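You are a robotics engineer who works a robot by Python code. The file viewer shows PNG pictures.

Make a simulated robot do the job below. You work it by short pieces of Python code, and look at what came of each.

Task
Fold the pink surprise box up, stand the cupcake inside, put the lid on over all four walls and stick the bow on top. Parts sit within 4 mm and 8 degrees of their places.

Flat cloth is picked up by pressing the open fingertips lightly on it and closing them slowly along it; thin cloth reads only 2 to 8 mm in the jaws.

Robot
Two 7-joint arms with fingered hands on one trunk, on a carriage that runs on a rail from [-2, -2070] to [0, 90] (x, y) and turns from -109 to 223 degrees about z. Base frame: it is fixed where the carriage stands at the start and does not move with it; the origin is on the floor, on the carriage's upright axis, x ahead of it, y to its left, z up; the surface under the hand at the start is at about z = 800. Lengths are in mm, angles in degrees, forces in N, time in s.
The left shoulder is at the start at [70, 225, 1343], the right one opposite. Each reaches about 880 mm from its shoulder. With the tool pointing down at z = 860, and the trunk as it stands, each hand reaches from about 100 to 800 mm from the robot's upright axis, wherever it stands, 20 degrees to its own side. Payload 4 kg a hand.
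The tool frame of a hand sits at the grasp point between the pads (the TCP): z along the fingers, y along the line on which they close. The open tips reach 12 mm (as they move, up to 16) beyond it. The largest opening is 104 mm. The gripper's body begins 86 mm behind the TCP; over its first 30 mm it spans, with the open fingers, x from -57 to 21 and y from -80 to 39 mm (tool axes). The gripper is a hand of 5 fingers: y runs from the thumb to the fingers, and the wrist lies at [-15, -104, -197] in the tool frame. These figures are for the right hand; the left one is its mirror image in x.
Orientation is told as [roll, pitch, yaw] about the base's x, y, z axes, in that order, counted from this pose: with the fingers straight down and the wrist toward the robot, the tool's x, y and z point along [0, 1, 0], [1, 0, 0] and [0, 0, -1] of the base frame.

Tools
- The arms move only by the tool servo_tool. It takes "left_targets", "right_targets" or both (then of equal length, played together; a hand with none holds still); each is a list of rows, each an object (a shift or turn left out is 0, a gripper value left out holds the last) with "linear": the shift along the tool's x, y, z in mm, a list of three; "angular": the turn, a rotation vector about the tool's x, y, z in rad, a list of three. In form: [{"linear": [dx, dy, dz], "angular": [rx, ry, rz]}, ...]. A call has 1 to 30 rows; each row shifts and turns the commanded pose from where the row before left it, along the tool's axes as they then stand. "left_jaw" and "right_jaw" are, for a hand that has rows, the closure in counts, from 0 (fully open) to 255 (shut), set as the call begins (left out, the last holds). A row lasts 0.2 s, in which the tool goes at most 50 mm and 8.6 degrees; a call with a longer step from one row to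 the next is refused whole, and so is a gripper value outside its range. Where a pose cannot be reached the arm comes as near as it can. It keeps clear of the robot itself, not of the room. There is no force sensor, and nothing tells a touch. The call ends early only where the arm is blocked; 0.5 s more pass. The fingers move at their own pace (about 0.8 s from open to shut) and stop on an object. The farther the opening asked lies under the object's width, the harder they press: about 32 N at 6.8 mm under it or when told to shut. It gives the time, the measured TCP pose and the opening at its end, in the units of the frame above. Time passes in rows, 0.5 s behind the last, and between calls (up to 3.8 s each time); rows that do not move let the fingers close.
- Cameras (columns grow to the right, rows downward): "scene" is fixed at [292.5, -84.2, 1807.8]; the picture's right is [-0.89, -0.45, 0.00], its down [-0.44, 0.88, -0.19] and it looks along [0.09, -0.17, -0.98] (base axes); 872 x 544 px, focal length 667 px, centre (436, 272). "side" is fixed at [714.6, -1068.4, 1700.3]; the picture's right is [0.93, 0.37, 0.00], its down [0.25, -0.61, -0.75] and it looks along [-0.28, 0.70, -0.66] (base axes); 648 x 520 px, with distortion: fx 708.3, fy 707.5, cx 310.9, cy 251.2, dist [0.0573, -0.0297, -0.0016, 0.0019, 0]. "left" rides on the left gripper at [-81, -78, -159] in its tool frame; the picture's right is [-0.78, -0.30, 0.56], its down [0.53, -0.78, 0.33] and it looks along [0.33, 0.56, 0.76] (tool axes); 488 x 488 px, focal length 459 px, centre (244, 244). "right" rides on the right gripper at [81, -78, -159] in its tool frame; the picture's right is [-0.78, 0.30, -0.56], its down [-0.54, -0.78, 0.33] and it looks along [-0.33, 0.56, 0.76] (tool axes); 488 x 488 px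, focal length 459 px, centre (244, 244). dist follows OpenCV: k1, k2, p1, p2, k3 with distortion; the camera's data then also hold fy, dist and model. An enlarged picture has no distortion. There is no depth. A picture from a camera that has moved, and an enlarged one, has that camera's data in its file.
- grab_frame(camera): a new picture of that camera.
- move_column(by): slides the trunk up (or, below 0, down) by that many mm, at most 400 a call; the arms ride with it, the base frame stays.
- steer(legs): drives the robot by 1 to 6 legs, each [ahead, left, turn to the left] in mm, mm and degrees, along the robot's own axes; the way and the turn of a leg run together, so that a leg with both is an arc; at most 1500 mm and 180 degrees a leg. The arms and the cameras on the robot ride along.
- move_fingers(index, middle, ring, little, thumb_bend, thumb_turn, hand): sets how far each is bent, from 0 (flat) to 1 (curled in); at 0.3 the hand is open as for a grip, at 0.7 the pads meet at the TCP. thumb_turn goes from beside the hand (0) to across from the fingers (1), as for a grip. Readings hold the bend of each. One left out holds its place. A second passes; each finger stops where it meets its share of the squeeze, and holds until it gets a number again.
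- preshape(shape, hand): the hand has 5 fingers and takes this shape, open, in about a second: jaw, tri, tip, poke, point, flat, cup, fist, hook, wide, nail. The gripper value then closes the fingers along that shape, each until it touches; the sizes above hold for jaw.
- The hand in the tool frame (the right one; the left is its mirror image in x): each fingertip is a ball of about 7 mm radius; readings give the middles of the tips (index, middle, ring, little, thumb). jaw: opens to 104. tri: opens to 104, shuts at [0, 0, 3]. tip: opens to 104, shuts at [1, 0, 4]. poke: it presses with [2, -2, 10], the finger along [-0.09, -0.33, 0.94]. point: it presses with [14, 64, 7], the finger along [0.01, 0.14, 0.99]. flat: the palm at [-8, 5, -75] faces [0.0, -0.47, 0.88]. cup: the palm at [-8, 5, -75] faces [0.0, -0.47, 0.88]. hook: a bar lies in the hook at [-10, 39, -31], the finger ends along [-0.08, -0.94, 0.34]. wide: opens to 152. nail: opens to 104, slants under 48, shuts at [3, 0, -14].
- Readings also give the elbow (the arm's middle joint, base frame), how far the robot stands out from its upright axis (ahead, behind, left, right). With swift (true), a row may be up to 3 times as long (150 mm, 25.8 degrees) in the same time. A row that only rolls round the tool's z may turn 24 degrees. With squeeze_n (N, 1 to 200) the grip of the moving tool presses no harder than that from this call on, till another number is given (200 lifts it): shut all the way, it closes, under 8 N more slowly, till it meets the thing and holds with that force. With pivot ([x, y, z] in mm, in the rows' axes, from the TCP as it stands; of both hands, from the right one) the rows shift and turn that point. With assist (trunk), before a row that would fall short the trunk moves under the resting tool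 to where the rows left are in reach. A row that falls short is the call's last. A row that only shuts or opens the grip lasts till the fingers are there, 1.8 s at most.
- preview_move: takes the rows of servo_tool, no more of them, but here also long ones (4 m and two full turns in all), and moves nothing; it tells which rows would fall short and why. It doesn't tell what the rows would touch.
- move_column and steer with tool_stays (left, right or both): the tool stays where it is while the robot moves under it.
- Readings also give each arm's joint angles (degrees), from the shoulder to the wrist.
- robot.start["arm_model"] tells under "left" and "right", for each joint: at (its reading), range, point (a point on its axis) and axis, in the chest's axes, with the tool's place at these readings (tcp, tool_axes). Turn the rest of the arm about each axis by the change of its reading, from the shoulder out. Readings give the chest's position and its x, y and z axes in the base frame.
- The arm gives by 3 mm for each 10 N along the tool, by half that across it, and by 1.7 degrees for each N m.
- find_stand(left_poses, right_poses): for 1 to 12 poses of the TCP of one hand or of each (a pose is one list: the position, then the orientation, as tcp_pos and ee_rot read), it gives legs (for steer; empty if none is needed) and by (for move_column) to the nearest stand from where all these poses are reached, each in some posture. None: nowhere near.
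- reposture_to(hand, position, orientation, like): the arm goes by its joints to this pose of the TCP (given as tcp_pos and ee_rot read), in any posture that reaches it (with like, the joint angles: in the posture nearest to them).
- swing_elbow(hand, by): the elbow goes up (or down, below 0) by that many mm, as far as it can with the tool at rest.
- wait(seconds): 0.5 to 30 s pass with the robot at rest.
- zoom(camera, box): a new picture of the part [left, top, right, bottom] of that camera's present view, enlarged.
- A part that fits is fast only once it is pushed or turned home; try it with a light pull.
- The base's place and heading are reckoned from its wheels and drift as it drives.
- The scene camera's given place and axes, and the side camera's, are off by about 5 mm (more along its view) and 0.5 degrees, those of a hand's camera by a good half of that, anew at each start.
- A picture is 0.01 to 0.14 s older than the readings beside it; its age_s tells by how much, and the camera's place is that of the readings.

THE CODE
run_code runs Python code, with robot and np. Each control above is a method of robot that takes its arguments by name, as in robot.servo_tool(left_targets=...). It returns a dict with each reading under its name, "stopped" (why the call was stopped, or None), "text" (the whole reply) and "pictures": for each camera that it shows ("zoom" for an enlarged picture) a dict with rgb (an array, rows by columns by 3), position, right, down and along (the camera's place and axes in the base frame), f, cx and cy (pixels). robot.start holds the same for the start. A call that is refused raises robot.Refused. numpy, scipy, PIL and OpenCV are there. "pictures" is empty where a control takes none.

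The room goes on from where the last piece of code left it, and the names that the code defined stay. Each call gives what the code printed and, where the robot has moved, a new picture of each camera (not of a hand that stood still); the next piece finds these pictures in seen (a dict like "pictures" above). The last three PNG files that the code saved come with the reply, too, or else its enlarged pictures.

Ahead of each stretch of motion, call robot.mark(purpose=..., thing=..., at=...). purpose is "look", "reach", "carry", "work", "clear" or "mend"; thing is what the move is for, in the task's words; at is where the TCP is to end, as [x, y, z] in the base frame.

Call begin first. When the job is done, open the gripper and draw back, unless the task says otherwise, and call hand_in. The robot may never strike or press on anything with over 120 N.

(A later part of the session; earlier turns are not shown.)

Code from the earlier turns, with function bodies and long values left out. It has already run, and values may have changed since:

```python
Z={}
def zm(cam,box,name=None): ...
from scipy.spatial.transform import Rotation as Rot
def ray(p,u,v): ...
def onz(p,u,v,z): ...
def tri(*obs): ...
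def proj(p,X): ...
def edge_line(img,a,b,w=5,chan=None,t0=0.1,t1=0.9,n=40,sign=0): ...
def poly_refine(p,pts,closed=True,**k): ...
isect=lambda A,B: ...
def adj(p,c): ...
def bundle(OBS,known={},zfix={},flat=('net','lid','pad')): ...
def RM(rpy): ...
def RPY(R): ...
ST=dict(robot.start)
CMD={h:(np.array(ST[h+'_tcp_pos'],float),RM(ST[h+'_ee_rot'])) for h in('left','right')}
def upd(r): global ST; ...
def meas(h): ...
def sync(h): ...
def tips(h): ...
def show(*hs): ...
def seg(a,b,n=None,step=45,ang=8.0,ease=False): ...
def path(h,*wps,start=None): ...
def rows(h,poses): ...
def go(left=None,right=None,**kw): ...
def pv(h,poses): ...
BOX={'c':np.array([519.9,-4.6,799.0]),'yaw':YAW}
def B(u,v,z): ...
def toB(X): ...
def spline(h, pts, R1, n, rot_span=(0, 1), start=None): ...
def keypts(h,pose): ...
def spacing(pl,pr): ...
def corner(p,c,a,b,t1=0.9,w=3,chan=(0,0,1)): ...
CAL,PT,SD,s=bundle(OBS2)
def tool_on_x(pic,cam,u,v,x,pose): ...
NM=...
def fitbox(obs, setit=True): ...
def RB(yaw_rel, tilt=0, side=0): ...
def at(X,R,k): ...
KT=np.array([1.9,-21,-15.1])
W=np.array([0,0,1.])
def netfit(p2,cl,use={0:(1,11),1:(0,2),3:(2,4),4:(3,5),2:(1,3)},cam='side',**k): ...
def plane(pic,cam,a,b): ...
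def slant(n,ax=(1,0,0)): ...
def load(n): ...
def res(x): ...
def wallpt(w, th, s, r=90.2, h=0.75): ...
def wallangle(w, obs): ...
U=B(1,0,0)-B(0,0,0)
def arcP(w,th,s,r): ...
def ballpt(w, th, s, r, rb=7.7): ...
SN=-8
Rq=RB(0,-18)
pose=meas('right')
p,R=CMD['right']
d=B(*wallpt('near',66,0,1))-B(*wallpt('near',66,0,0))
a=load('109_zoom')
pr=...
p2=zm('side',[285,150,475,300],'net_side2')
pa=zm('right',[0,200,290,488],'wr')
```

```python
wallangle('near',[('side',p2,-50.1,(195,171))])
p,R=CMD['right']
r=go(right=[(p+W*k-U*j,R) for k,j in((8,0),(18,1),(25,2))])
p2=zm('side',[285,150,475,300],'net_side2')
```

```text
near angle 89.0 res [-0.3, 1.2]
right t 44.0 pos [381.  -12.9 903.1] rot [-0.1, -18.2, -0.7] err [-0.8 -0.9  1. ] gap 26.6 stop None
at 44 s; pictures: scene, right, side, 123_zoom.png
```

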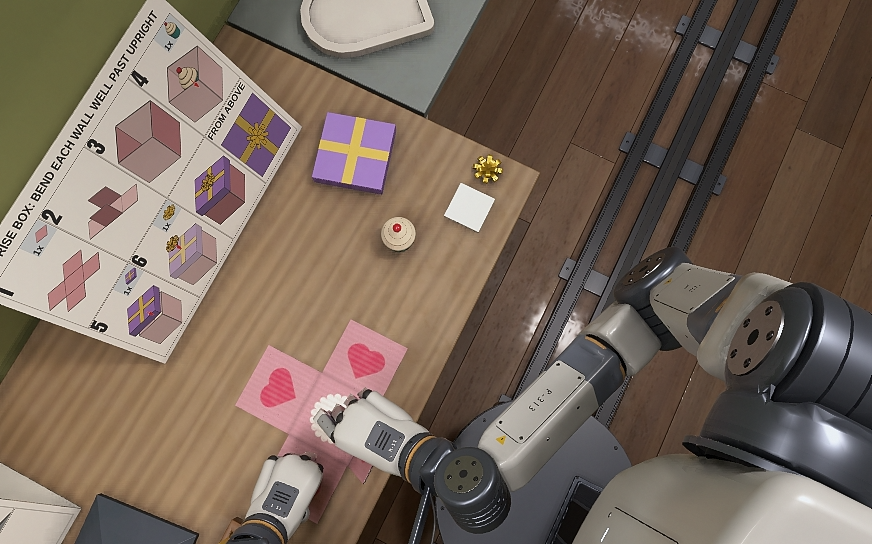

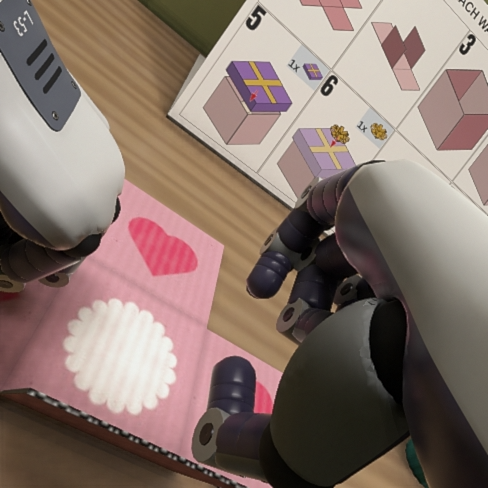

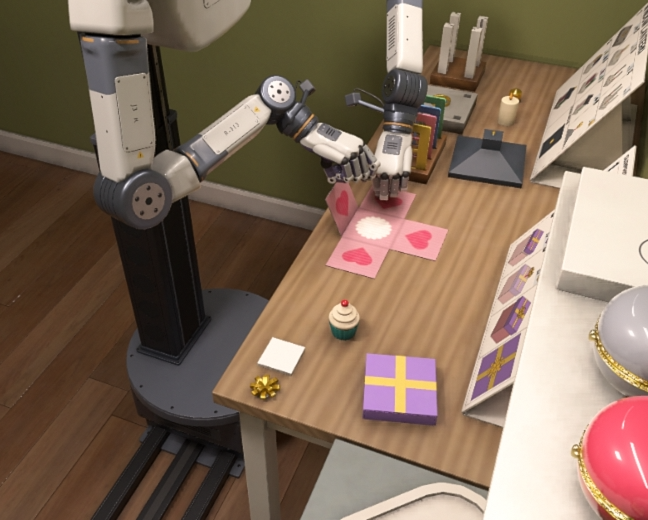

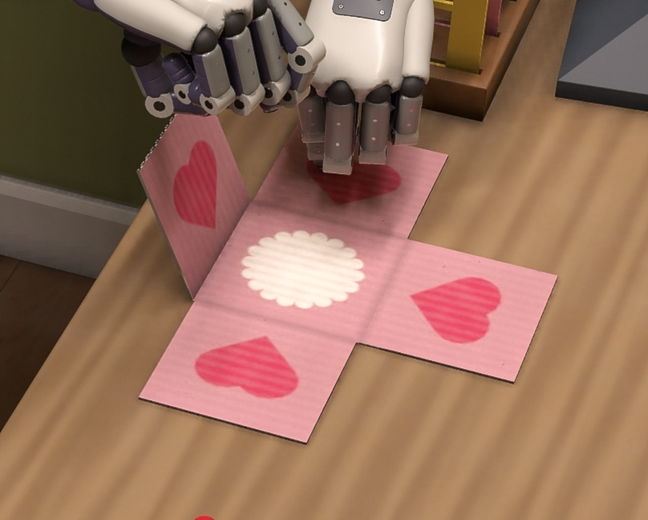

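```python
sync('right')
seq=[(72,106),(60,99),(59,84),(68,80),(84,78),(102,76),(120,74),(135,72),(146,70),(152,70),(154,70),(154,70),(154,70),(148,71),(134,74),(116,79),(100,83),(88,84),(79,85),(75,86)]
pr=[at(ballpt('near',t,SN,r_),Rq,KT) for t,r_ in seq]
print(spacing([meas('left')],pr))
r=go(right=pr[:12])
print(toB(tips('right'))[[0,4]],toB(ballpt('near',154,SN,70)))
p2=zm('side',[285,150,475,300],'net_side2')
pa=zm('right',[0,200,290,488],'wr')
```

```text
[116, 123, 116, 108, 97, 87, 82, 83, 85, 87, 88, 88, 88, 86, 83, 84, 89, 96, 102, 105]
right t 46.8 pos [454.4 -14.2 830.8] rot [0.3, -18.1, -1.3] err [ 1.5 -1.2 -0.8] gap 26.6 stop None
[[51.1 -9.1 50.5]
 [10.8 -8.8 37.5]] [ 9.1 -8.  39. ]
at 47 s; pictures: scene, right, side, 126_zoom.png, 127_zoom.png
```

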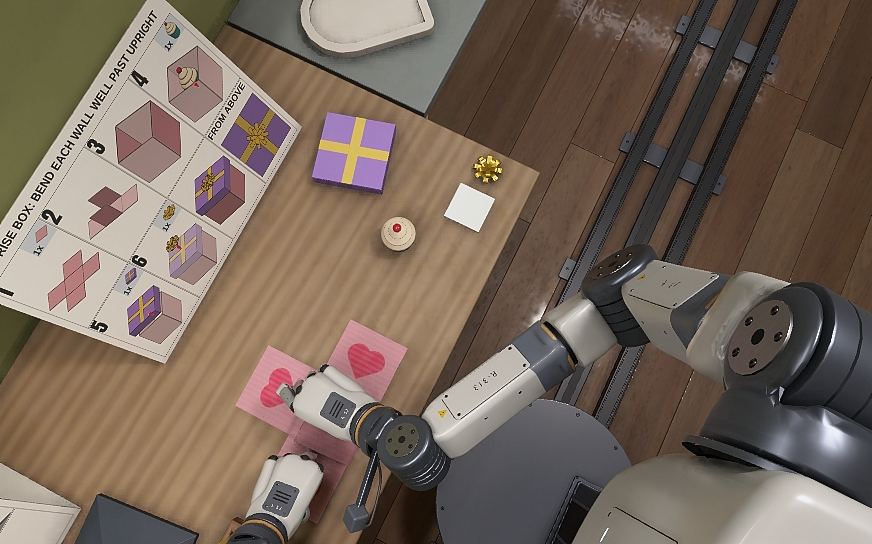

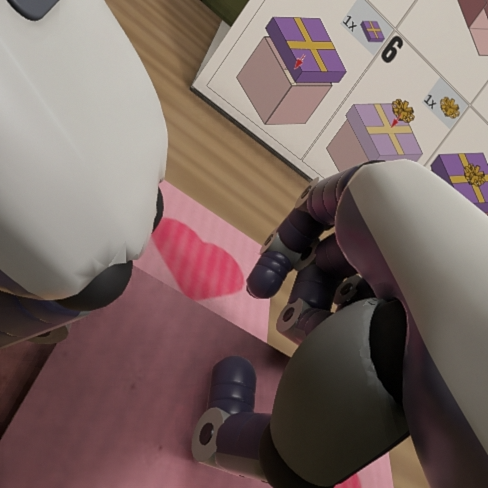

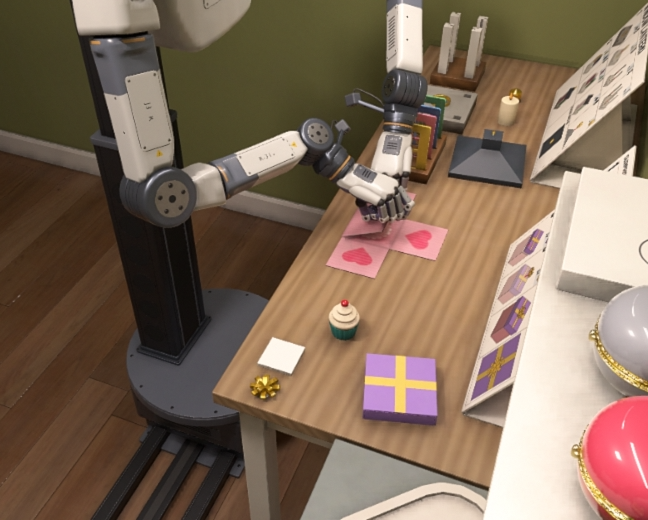

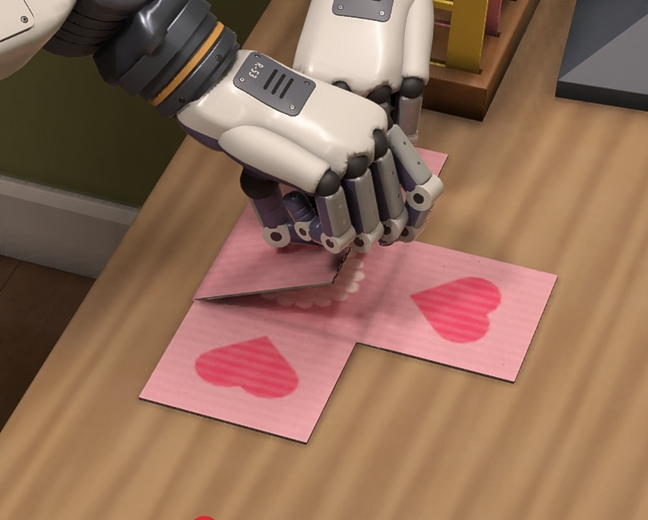

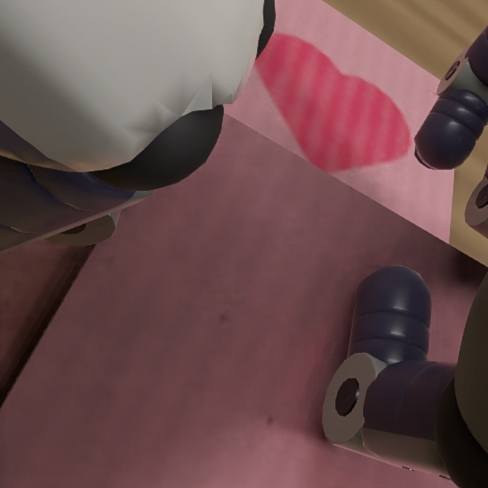

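```python
wallangle('near',[('side',p2,-50.1,(333,284.5))])
pr=[at(ballpt('near',t,SN,r_),Rq,KT) for t,r_ in [(147,72),(133,76),(117,81),(102,86),(91,93),(85,103),(84,110)]]
r=go(right=pr)
p2=zm('side',[285,150,475,300],'net_side2')
```

```text
near angle 156.1 res [-0.2, 0.1]
right t 48.6 pos [374.8 -13.5 901. ] rot [0.3, -18.1, -1.3] err [ 1.  -1.6 -0.8] gap 26.7 stop None
at 49 s; pictures: scene, right, side, 130_zoom.png
```

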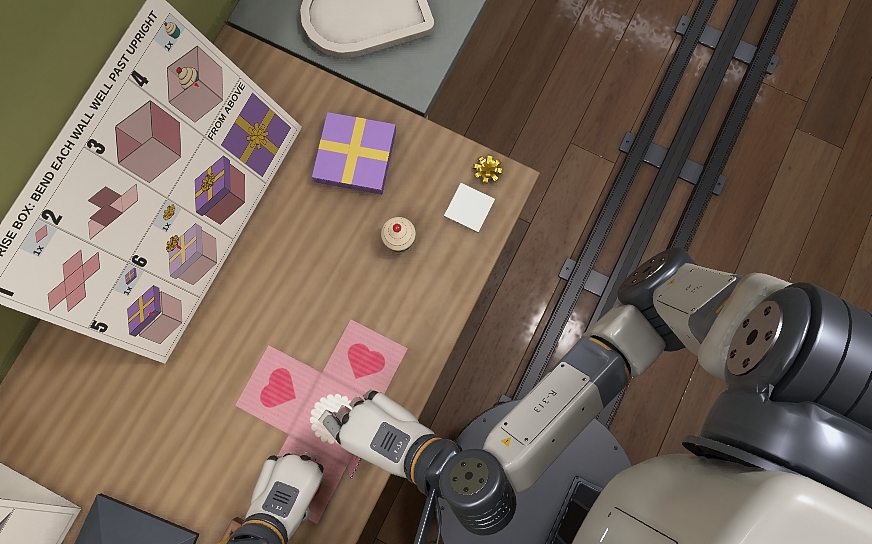

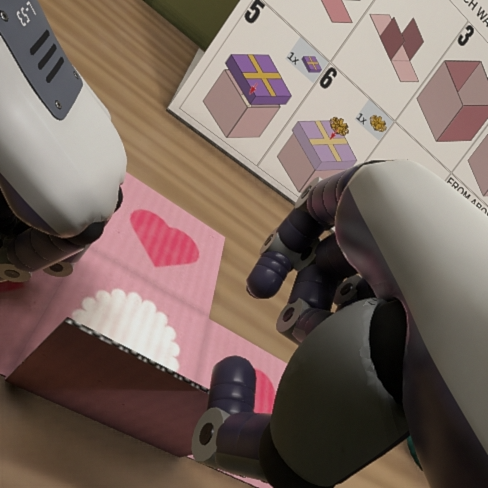

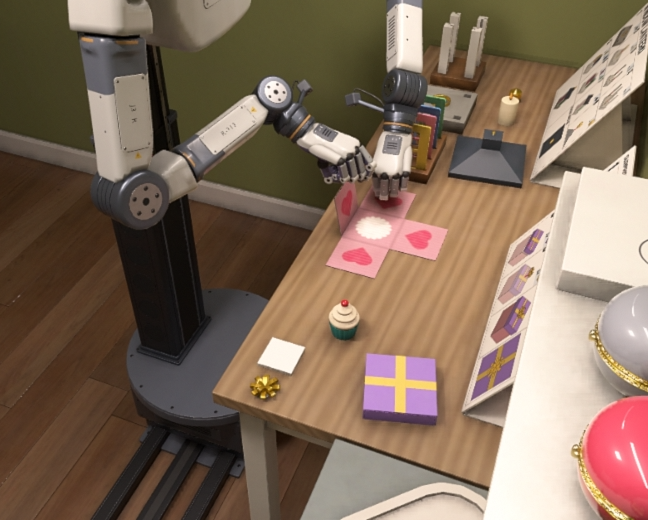

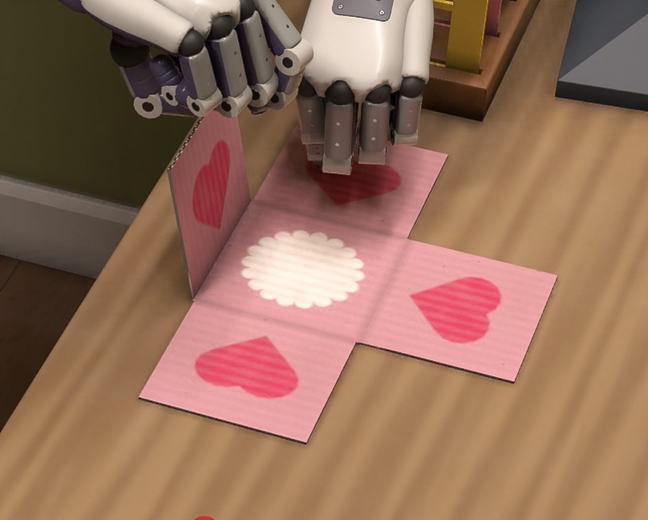

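```python
wallangle('near',[('side',p2,-50.1,(169.5,169.5))])
wallangle('near',[('right',seen['right'],50.1,(69,318))])
pb=zm('side',[320,185,380,245],'ws')
```

```text
near angle 79.6 res [0.0, -0.1]
near angle 78.9 res [-0.7, -0.4]
at 49 s; pictures: 132_zoom.png
```

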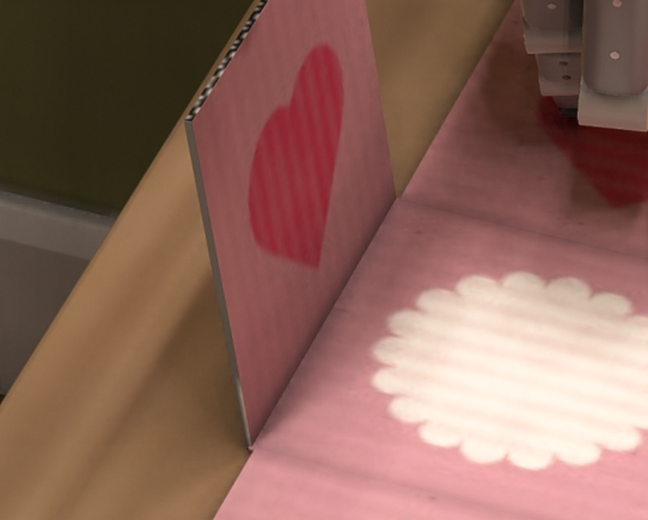

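```python
sync('right')
seq=[(74,102,-18),(71,88,-18),(80,82,-18),(98,78,-18),(118,75,-17),(137,72,-15),(152,70,-13),(161,70,-12),(166,70,-11)]
pr=[at(ballpt('near',t,-8-12*min(1,(i+1)/2),r_),RB(0,tl),KT) for i,(t,r_,tl) in enumerate(seq)]
print(spacing([meas('left')],pr))
r=go(right=pr)
print(toB(tips('right'))[[0,4]],toB(ballpt('near',166,-20,70)),ST['right_fingertips'][4])
p2=zm('side',[325,195,415,265],'ws')
```

```text
[118, 118, 111, 101, 95, 95, 98, 99, 93]
right t 50.8 pos [455.1 -22.4 821.2] rot [-0.1, -11.0, -0.5] err [-3.1  2.6  5.7] gap 28.3 stop None
[[ 54.3 -17.   38.8]
 [ 13.9 -18.2  35.7]] [ 15.8 -20.   25.9] [1.2, -18.9, -18.9]
at 51 s; pictures: scene, right, side, 134_zoom.png
```

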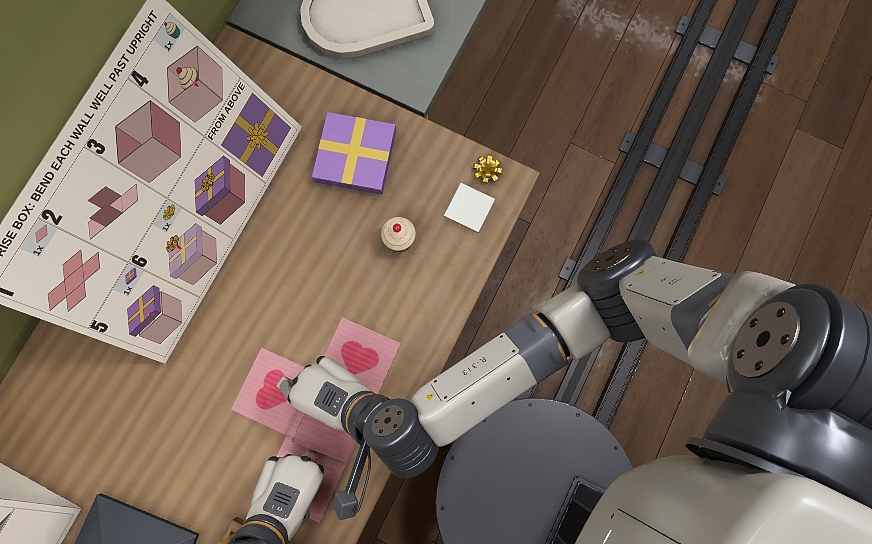

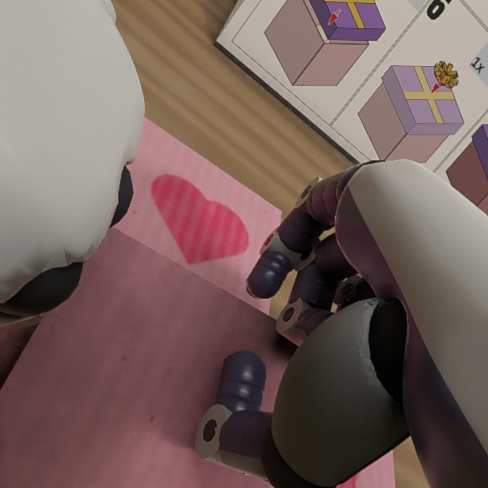

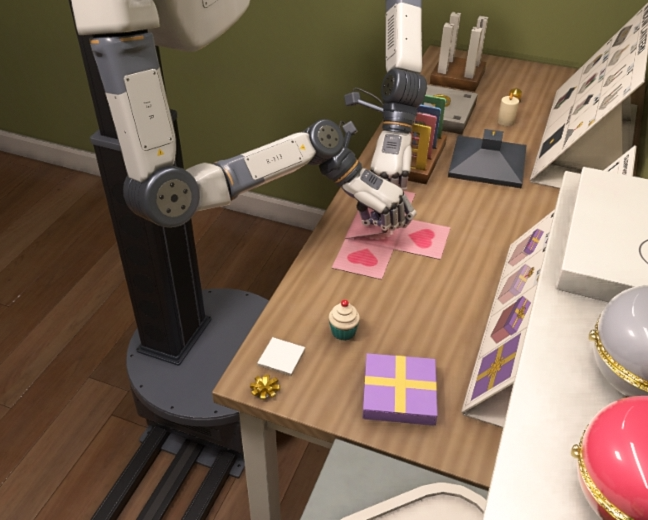

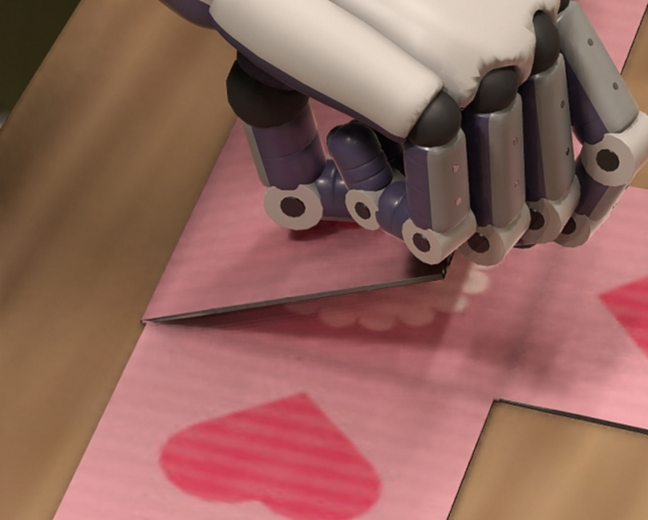

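```python
pk=Z['ws']
BOX['c']=BOX['c']+np.array([7,0,0])
seq=[(156,70,-11),(146,72,-11),(132,76,-10),(116,81,-9),(101,86,-8),(90,93,-7),(84,104,-6),(83,113,-5)]
pr=[at(ballpt('near',t,-20+i,r_),RB(0,tl),KT) for i,(t,r_,tl) in enumerate(seq)]
r=go(right=pr)
p2=zm('side',[290,150,480,300],'net_side2')
```

```text
right t 53.0 pos [376.4 -16.1 898.2] rot [0.0, -4.8, -0.6] err [ 0.4  0.7 -0.9] gap 27.4 stop None
at 53 s; pictures: scene, right, side, 137_zoom.png
```

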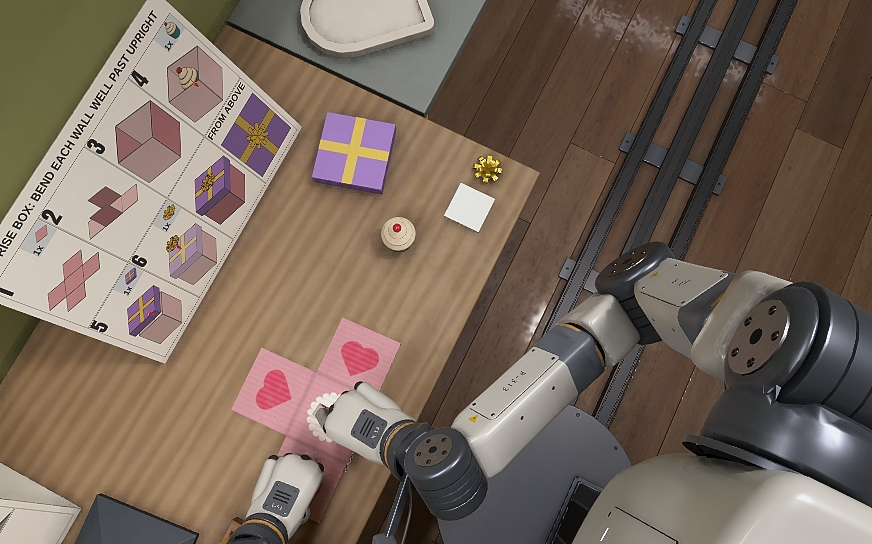

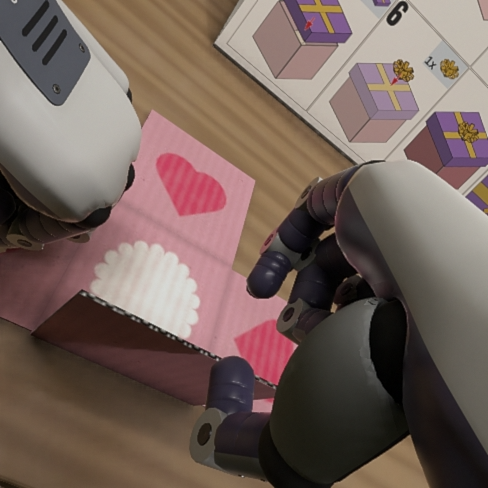

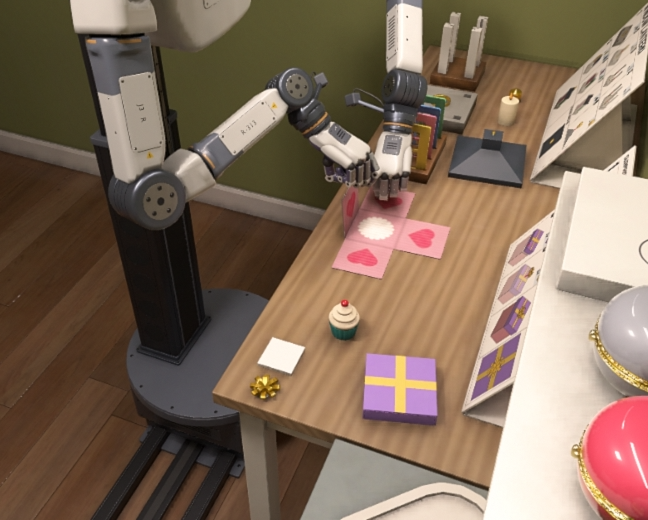

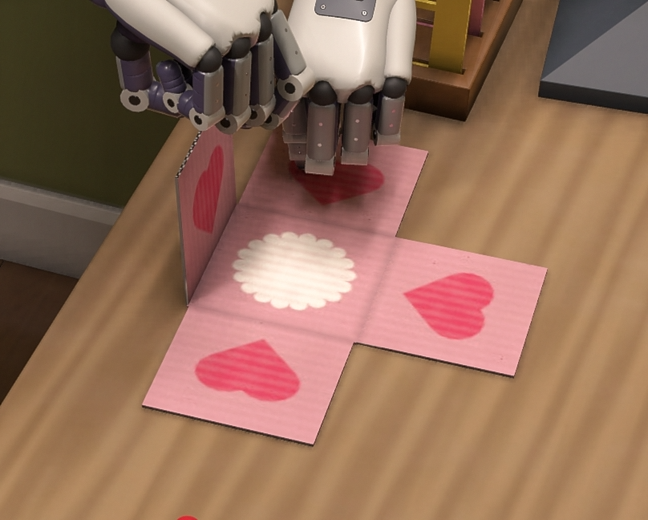

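```python
netfit(p2,{0:(314,444),1:(142,405),2:(188,306),11:(354,342),10:(514,376),9:(547,268),8:(397,237),7:(428,151)},use={0:(1,11),1:(0,2),10:(11,9),9:(10,8),8:(9,7)})
wallangle('near',[('side',pk,-50.1,(444,278))])
wallangle('near',[('side',p2,-50.1,(178,177))])
wallangle('near',[('right',seen['right'],50.1,(84,289))])
```

```text
box [424.19, -2.19, 2.62] res [-0.1, 0.0, 0.1, 0.1, -0.1, -0.0, 0.0, 0.0, -0.0, -0.1]
near angle 156.1 res [-0.0, 0.0]
near angle 84.8 res [-0.0, 0.1]
near angle 85.2 res [-1.2, -0.6]
at 53 s; pictures: none, as the robot has not moved
```

```python
sync('right')
seq=[(77,103,-6),(76,88,-8),(86,82,-10),(104,78,-11),(123,75,-11),(140,72,-11),(151,70,-11),(156.5,70,-11)]
pr=[at(ballpt('near',t,-15,r_),RB(0,tl),KT) for i,(t,r_,tl) in enumerate(seq)]
print(spacing([meas('left')],pr))
r=go(right=pr)
print(toB(tips('right'))[[4]],toB(ballpt('near',156.5,-15,70)),ST['right_fingertips'][4])
pk=zm('side',[325,195,415,265],'ws')
r=upd(robot.wait(seconds=2.5))
seq=[(148,71,-11),(134,76,-10),(118,81,-9),(103,86,-8),(93,93,-7),(88,104,-6),(87,113,-5)]
pr=[at(ballpt('near',t,-15+i,r_),RB(0,tl),KT) for i,(t,r_,tl) in enumerate(seq)]
r=go(right=pr)
p2=zm('side',[290,150,480,300],'net_side2')
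```

```text
[113, 108, 100, 92, 88, 90, 93, 96]
right t 55.0 pos [458.4 -15.7 829.1] rot [-0.1, -11.0, 2.5] err [-0.7  1.8  3.1] gap 26.8 stop None
[[  9.6 -13.6  39. ]] [ 10.7 -15.   36.4] [1.4, -21.6, -14.7]
right t 59.5 pos [383.5 -13.9 900.3] rot [-0.1, -5.1, 2.5] err [ 1.   1.1 -0. ] gap 26.8 stop None
at 59 s; pictures: scene, right, side, 140_zoom.png, 143_zoom.png
```

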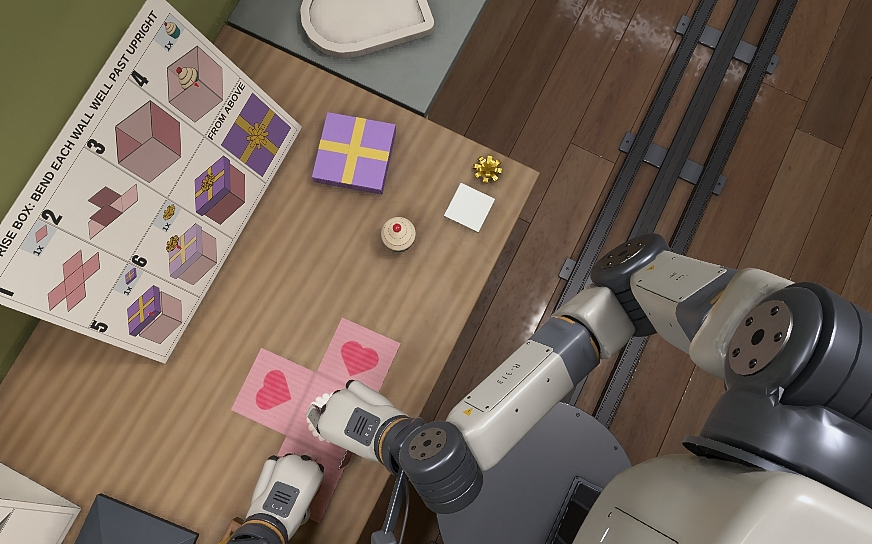

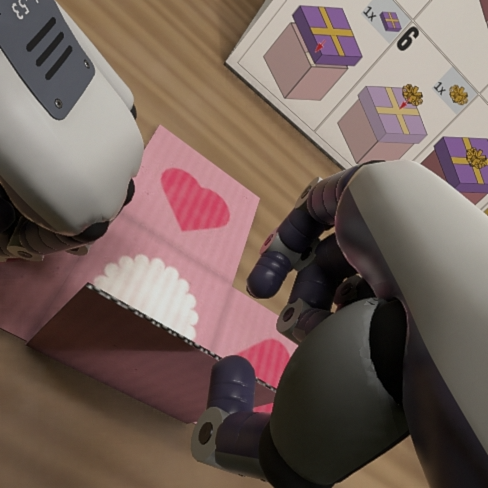

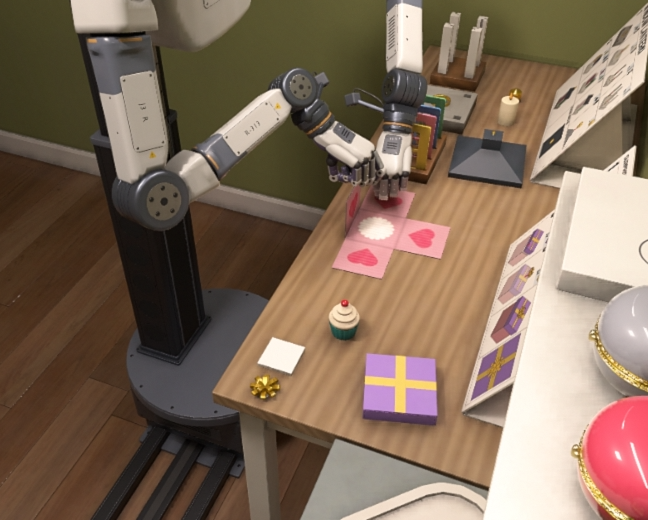

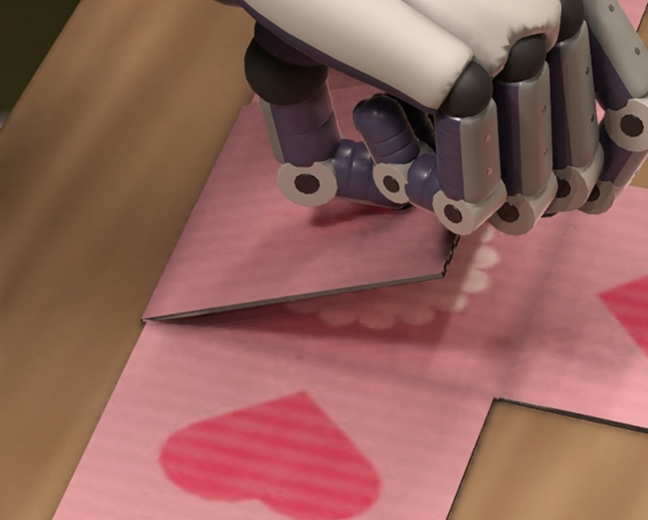

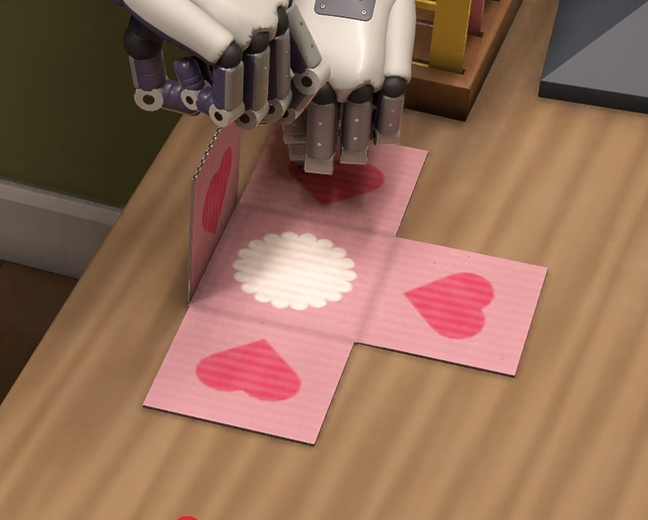

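```python
wallangle('near',[('side',pk,-50.1,(443,277))])
wallangle('near',[('side',p2,-50.1,(193.5,179))])
wallangle('near',[('right',seen['right'],50.1,(91,282))])
```

```text
near angle 155.8 res [0.1, -0.0]
near angle 90.5 res [-0.1, 0.5]
near angle 89.8 res [-1.0, -0.6]
at 59 s; pictures: none, as the robot has not moved
```

```python
robot.mark(purpose='reach',thing='near wall of the pink surprise box',at=B(-50,-8,76).tolist())
r=upd(robot.preshape(shape='tri',hand='right'));print(ST['right_fingertips'])
sync('right')
Rg=RB(0,0)
pr=path('right',(B(-50.3,-8,76),Rg,dict(n=4,ease=True)))
r=go(right=pr,right_jaw=200)
print(ST['right_fingertips'],toB(tips('right')))
```

```text
[[7.3, 56.7, 2.7], [-8.2, 55.2, 4.2], [-25.4, -7.0, -54.2], [-36.4, -8.3, -61.9], [0.4, -59.1, 1.9]]
right t 61.7 pos [372.4 -12.6 877.3] rot [0.2, 0.1, 2.6] err [-1.9 -0.1  0.9] gap 25.3 stop None
[[9.0, 19.1, 3.5], [-9.2, 19.2, 4.3], [-25.4, -7.0, -54.2], [-36.4, -8.3, -61.9], [0.3, -22.0, 2.7]] [[-33.1   1.   73.4]
 [-33.  -17.2  72.5]
 [-59.1 -33.6 131. ]
 [-60.4 -44.6 138.7]
 [-74.2  -7.7  74.2]]
at 62 s; pictures: scene, right, side
```

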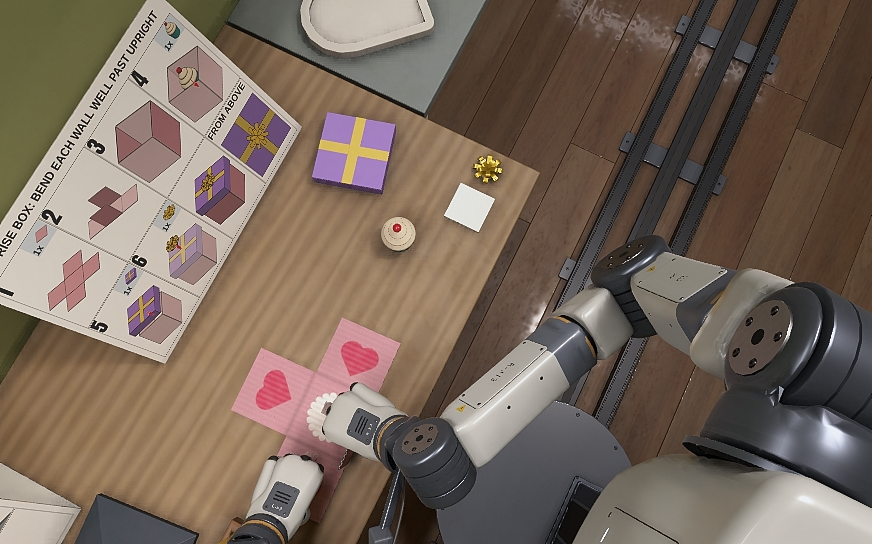

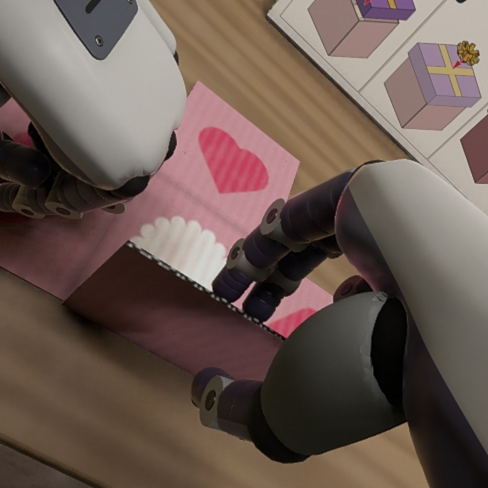

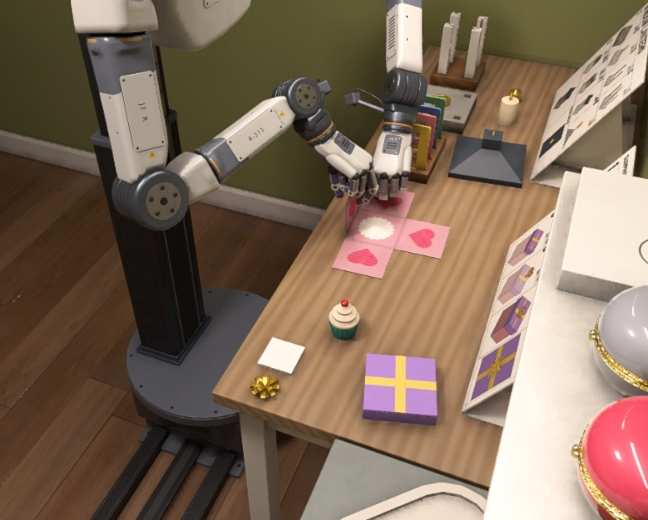

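```python
p,R=CMD['left']
pl=[CMD['left']]*2+spline('left',[p+[0,0,70],(540,110,930),(625,0,935)],RM([0,0,3]),14,rot_span=(0.12,1))
pr=[(CMD['right'][0]+[1.5,0,0],CMD['right'][1])]
print(len(pl),spacing(pl,pr))
pv('left',pl)
robot.mark(purpose='reach',thing='far wall of the pink surprise box',at=[625,0,935])
r=go(left=pl,right=pr,right_jaw=255,squeeze_n=20)
r=upd(robot.preshape(shape='hook',hand='left'));print(ST['left_fingertips'],ST['left_bend'],ST['right_fingertips'])
zm('side',[400,80,560,220],'hook')
```

```text
16 [101, 101, 99, 101, 96, 86, 83, 90, 106, 130, 139, 148, 165, 188, 206, 213]
every row is in reach
left fingertips at the last pose, as now bent (base frame): [[616.0, -6.0, 937.0], [619.0, 7.0, 983.0], [615.0, 23.0, 991.0], [613.0, 35.0, 998.0], [621.0, -7.0, 977.0]]
left t 65.5 pos [622.6  -1.9 935.9] rot [0.2, 0.0, 3.1] err [-2.4 -1.9  0.9] gap 0.0 stop None
right t 65.5 pos [374.7 -13.4 877.1] rot [0.2, 0.2, 2.6] err [-1.1 -0.9  0.7] gap 0.0 stop None
[[-8.2, 34.2, -16.0], [12.1, 38.1, -10.8], [29.3, 33.7, -13.9], [48.0, 25.1, -28.2], [-49.1, 48.1, -41.7]] [0.58, 0.52, 0.55, 0.63, 0.35, 0.17] [[9.2, 2.2, 3.3], [-10.1, 4.6, 3.9], [-25.0, -3.4, -65.9], [-37.4, -5.0, -70.5], [-4.6, -6.7, 2.3]]
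at 67 s; pictures: scene, right, left, side, 151_zoom.png
```

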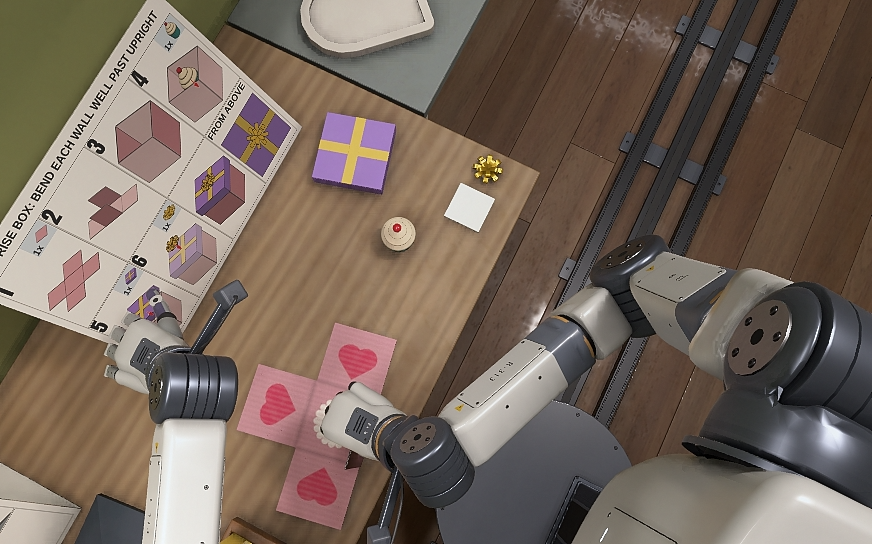

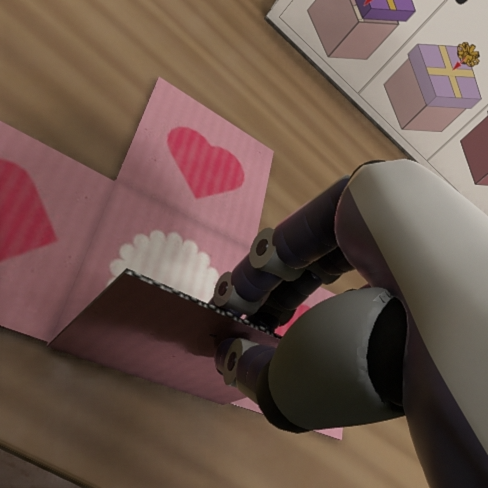

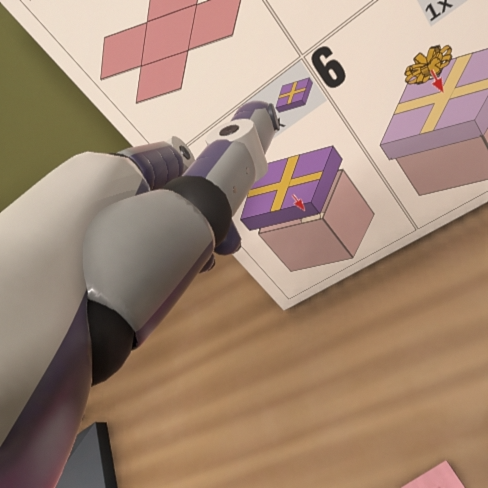

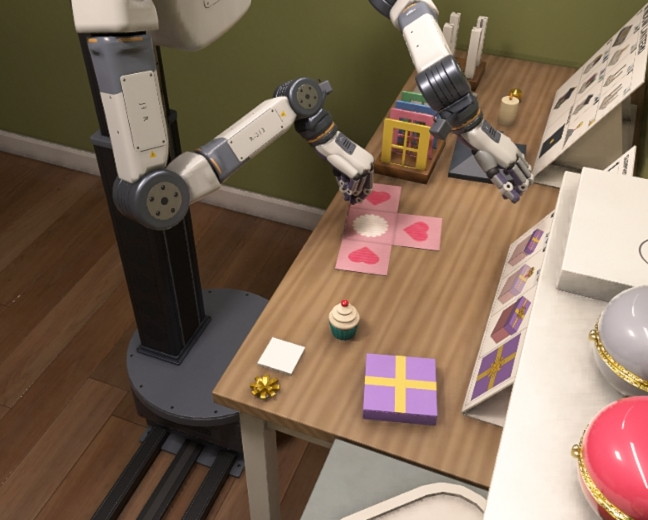

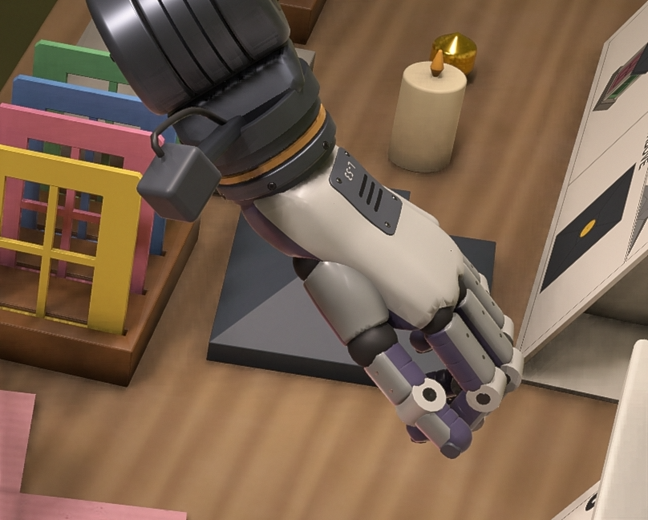

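```python
p2=zm('side',[320,165,480,290],'net_side2')
q=adj(p2,CAL['side'])
def zc(p2,box,uv):  # original px -> zoom px
    s_=p2['f']/708.3;return None
print(proj(q,[B(*NM[i],1.5) for i in range(12)]).round().tolist())
```

```text
[[250.0, 469.0], [46.0, 422.0], [103.0, 303.0], [-75.0, 264.0], [-10.0, 148.0], [161.0, 183.0], [208.0, 85.0], [387.0, 120.0], [347.0, 222.0], [529.0, 260.0], [489.0, 388.0], [298.0, 346.0]]
at 67 s; pictures: 153_zoom.png
```

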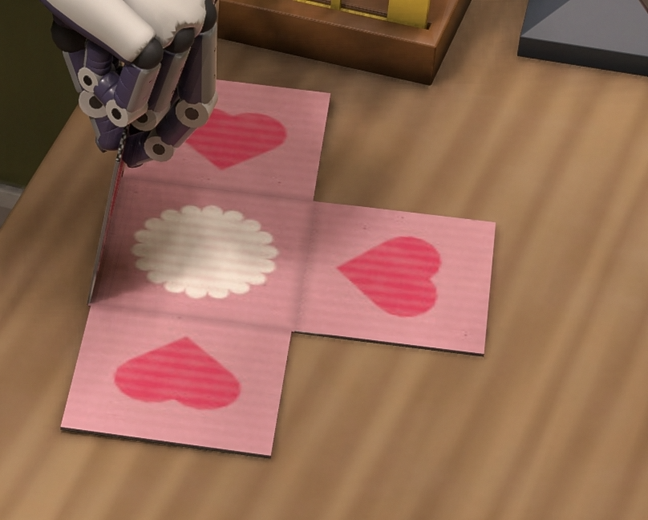

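```python
netfit(p2,{0:(271,456),1:(62,428),2:(91,304),11:(292,331),10:(485,353),9:(495,223),8:(315,202),7:(330,93)},use={0:(1,11),1:(0,2),10:(11,9),9:(10,8),8:(9,7)})
print('tcp in box',toB(meas('right')[0]),toB(tips('right')))
wallangle('near',[('right',seen['right'],50.1,(129,269))])
```

```text
box [411.41, 1.51, 10.62] res [-0.2, -0.4, 0.1, 0.2, 0.0, -0.7, 0.0, 0.5, 0.1, 0.4]
tcp in box [-38.9  -8.1  76.7] [[-35.4   0.7  73.4]
 [-35.7 -18.7  72.7]
 [-45.5 -32.6 142.5]
 [-48.8 -44.7 147.1]
 [-46.2 -11.7  74.4]]
near angle 97.2 res [-5.1, -1.7]
at 67 s; pictures: none, as the robot has not moved
```

```python
def rigid(pose,c0,c1,dR): return (c1+dR@(pose[0]-c0),dR@pose[1])
def rotv(axis,deg): return Rot.from_rotvec(np.array(axis,float)/np.linalg.norm(axis)*np.radians(deg)).as_matrix()
G0=CMD['right'];c0=B(-50,0,0.75);yaw0=BOX['yaw'];V0=B(0,1,0)-B(0,0,0)
c1=np.array([438,-38.5,803.5])
def grip_pose(f,tilt,dz=0):
    c=c0+(c1-c0)*f+[0,0,dz]
    return rigid(G0,c0,c,rotv([0,0,1],(4-yaw0)*f)@rotv(V0,-tilt))
T=np.arange(1,10)/9;T=T*T*(3-2*T)
pr=[grip_pose(f,32*min(1,f*1.0),dz=6*np.sin(np.pi*min(1,(i+1)/9))) for i,f in enumerate(T)]
print(spacing([meas('left')],pr))
robot.mark(purpose='work',thing='tip the pink surprise box to free its far wall',at=pr[-1][0].tolist())
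r=go(right=pr)
p2=zm('side',[330,150,510,300],'net_side2')
```

```text
[211, 210, 210, 211, 215, 218, 222, 224, 226]
right t 69.4 pos [407.7 -48.2 874.3] rot [4.9, -31.7, -5.1] err [-1.5 -0.5  0.4] gap 0.0 stop None
at 69 s; pictures: scene, right, side, 155_zoom.png
```

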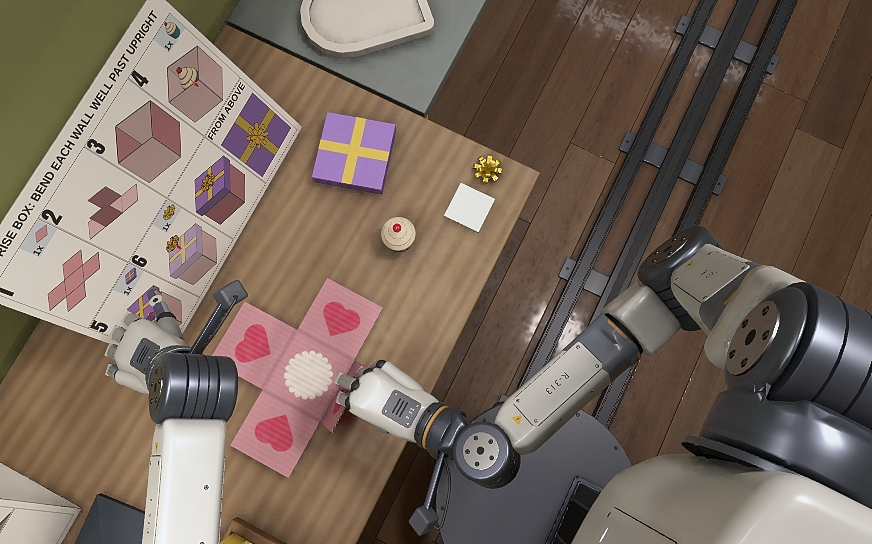

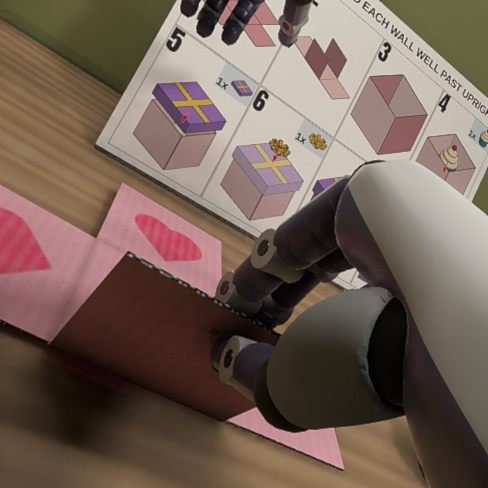

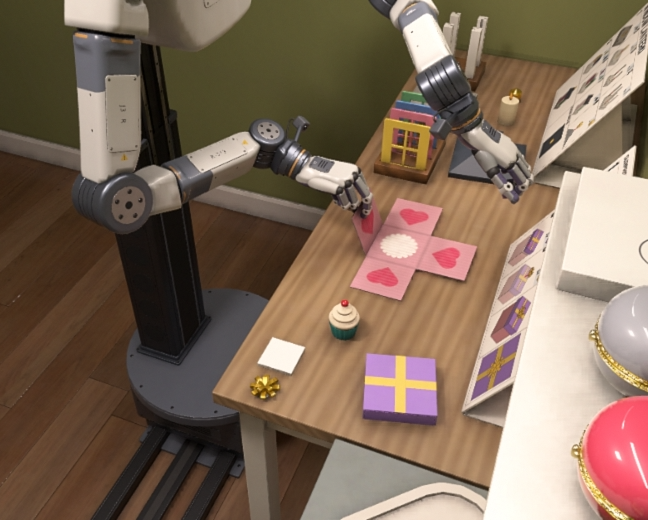

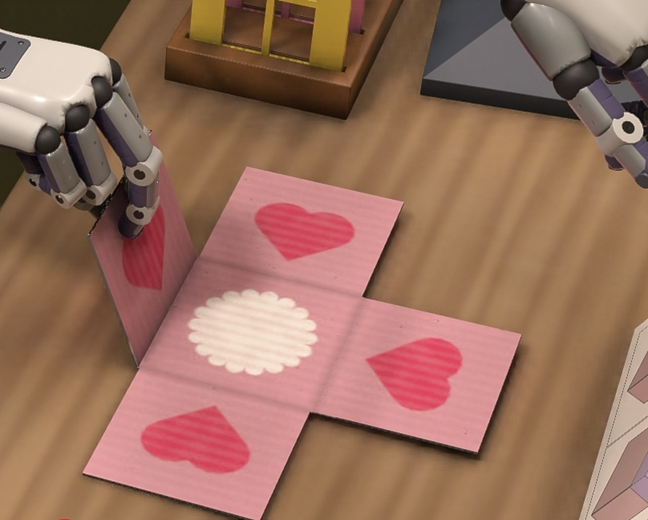

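```python
pr=[grip_pose(1,t) for t in (35,40,45,47)]
sync('left')
pl=path('left',((606,-8,885),RM([0,0,3]),dict(n=4,ease=True)))
r=go(left=pl,right=pr)
p2=zm('side',[330,160,510,310],'net_side2')
p3=zm('scene',[190,260,420,490],'net_scene2')
```

```text
left t 70.8 pos [606.3 -10.1 884.6] rot [0.3, 0.0, 2.9] err [ 0.3 -2.1 -0.4] gap 40.1 stop None
right t 70.8 pos [391.3 -47.5 864.3] rot [8.7, -46.5, -7.4] err [-0.8  1.4  0.4] gap 0.0 stop None
at 71 s; pictures: scene, right, left, side, 158_zoom.png, 159_zoom.png
```

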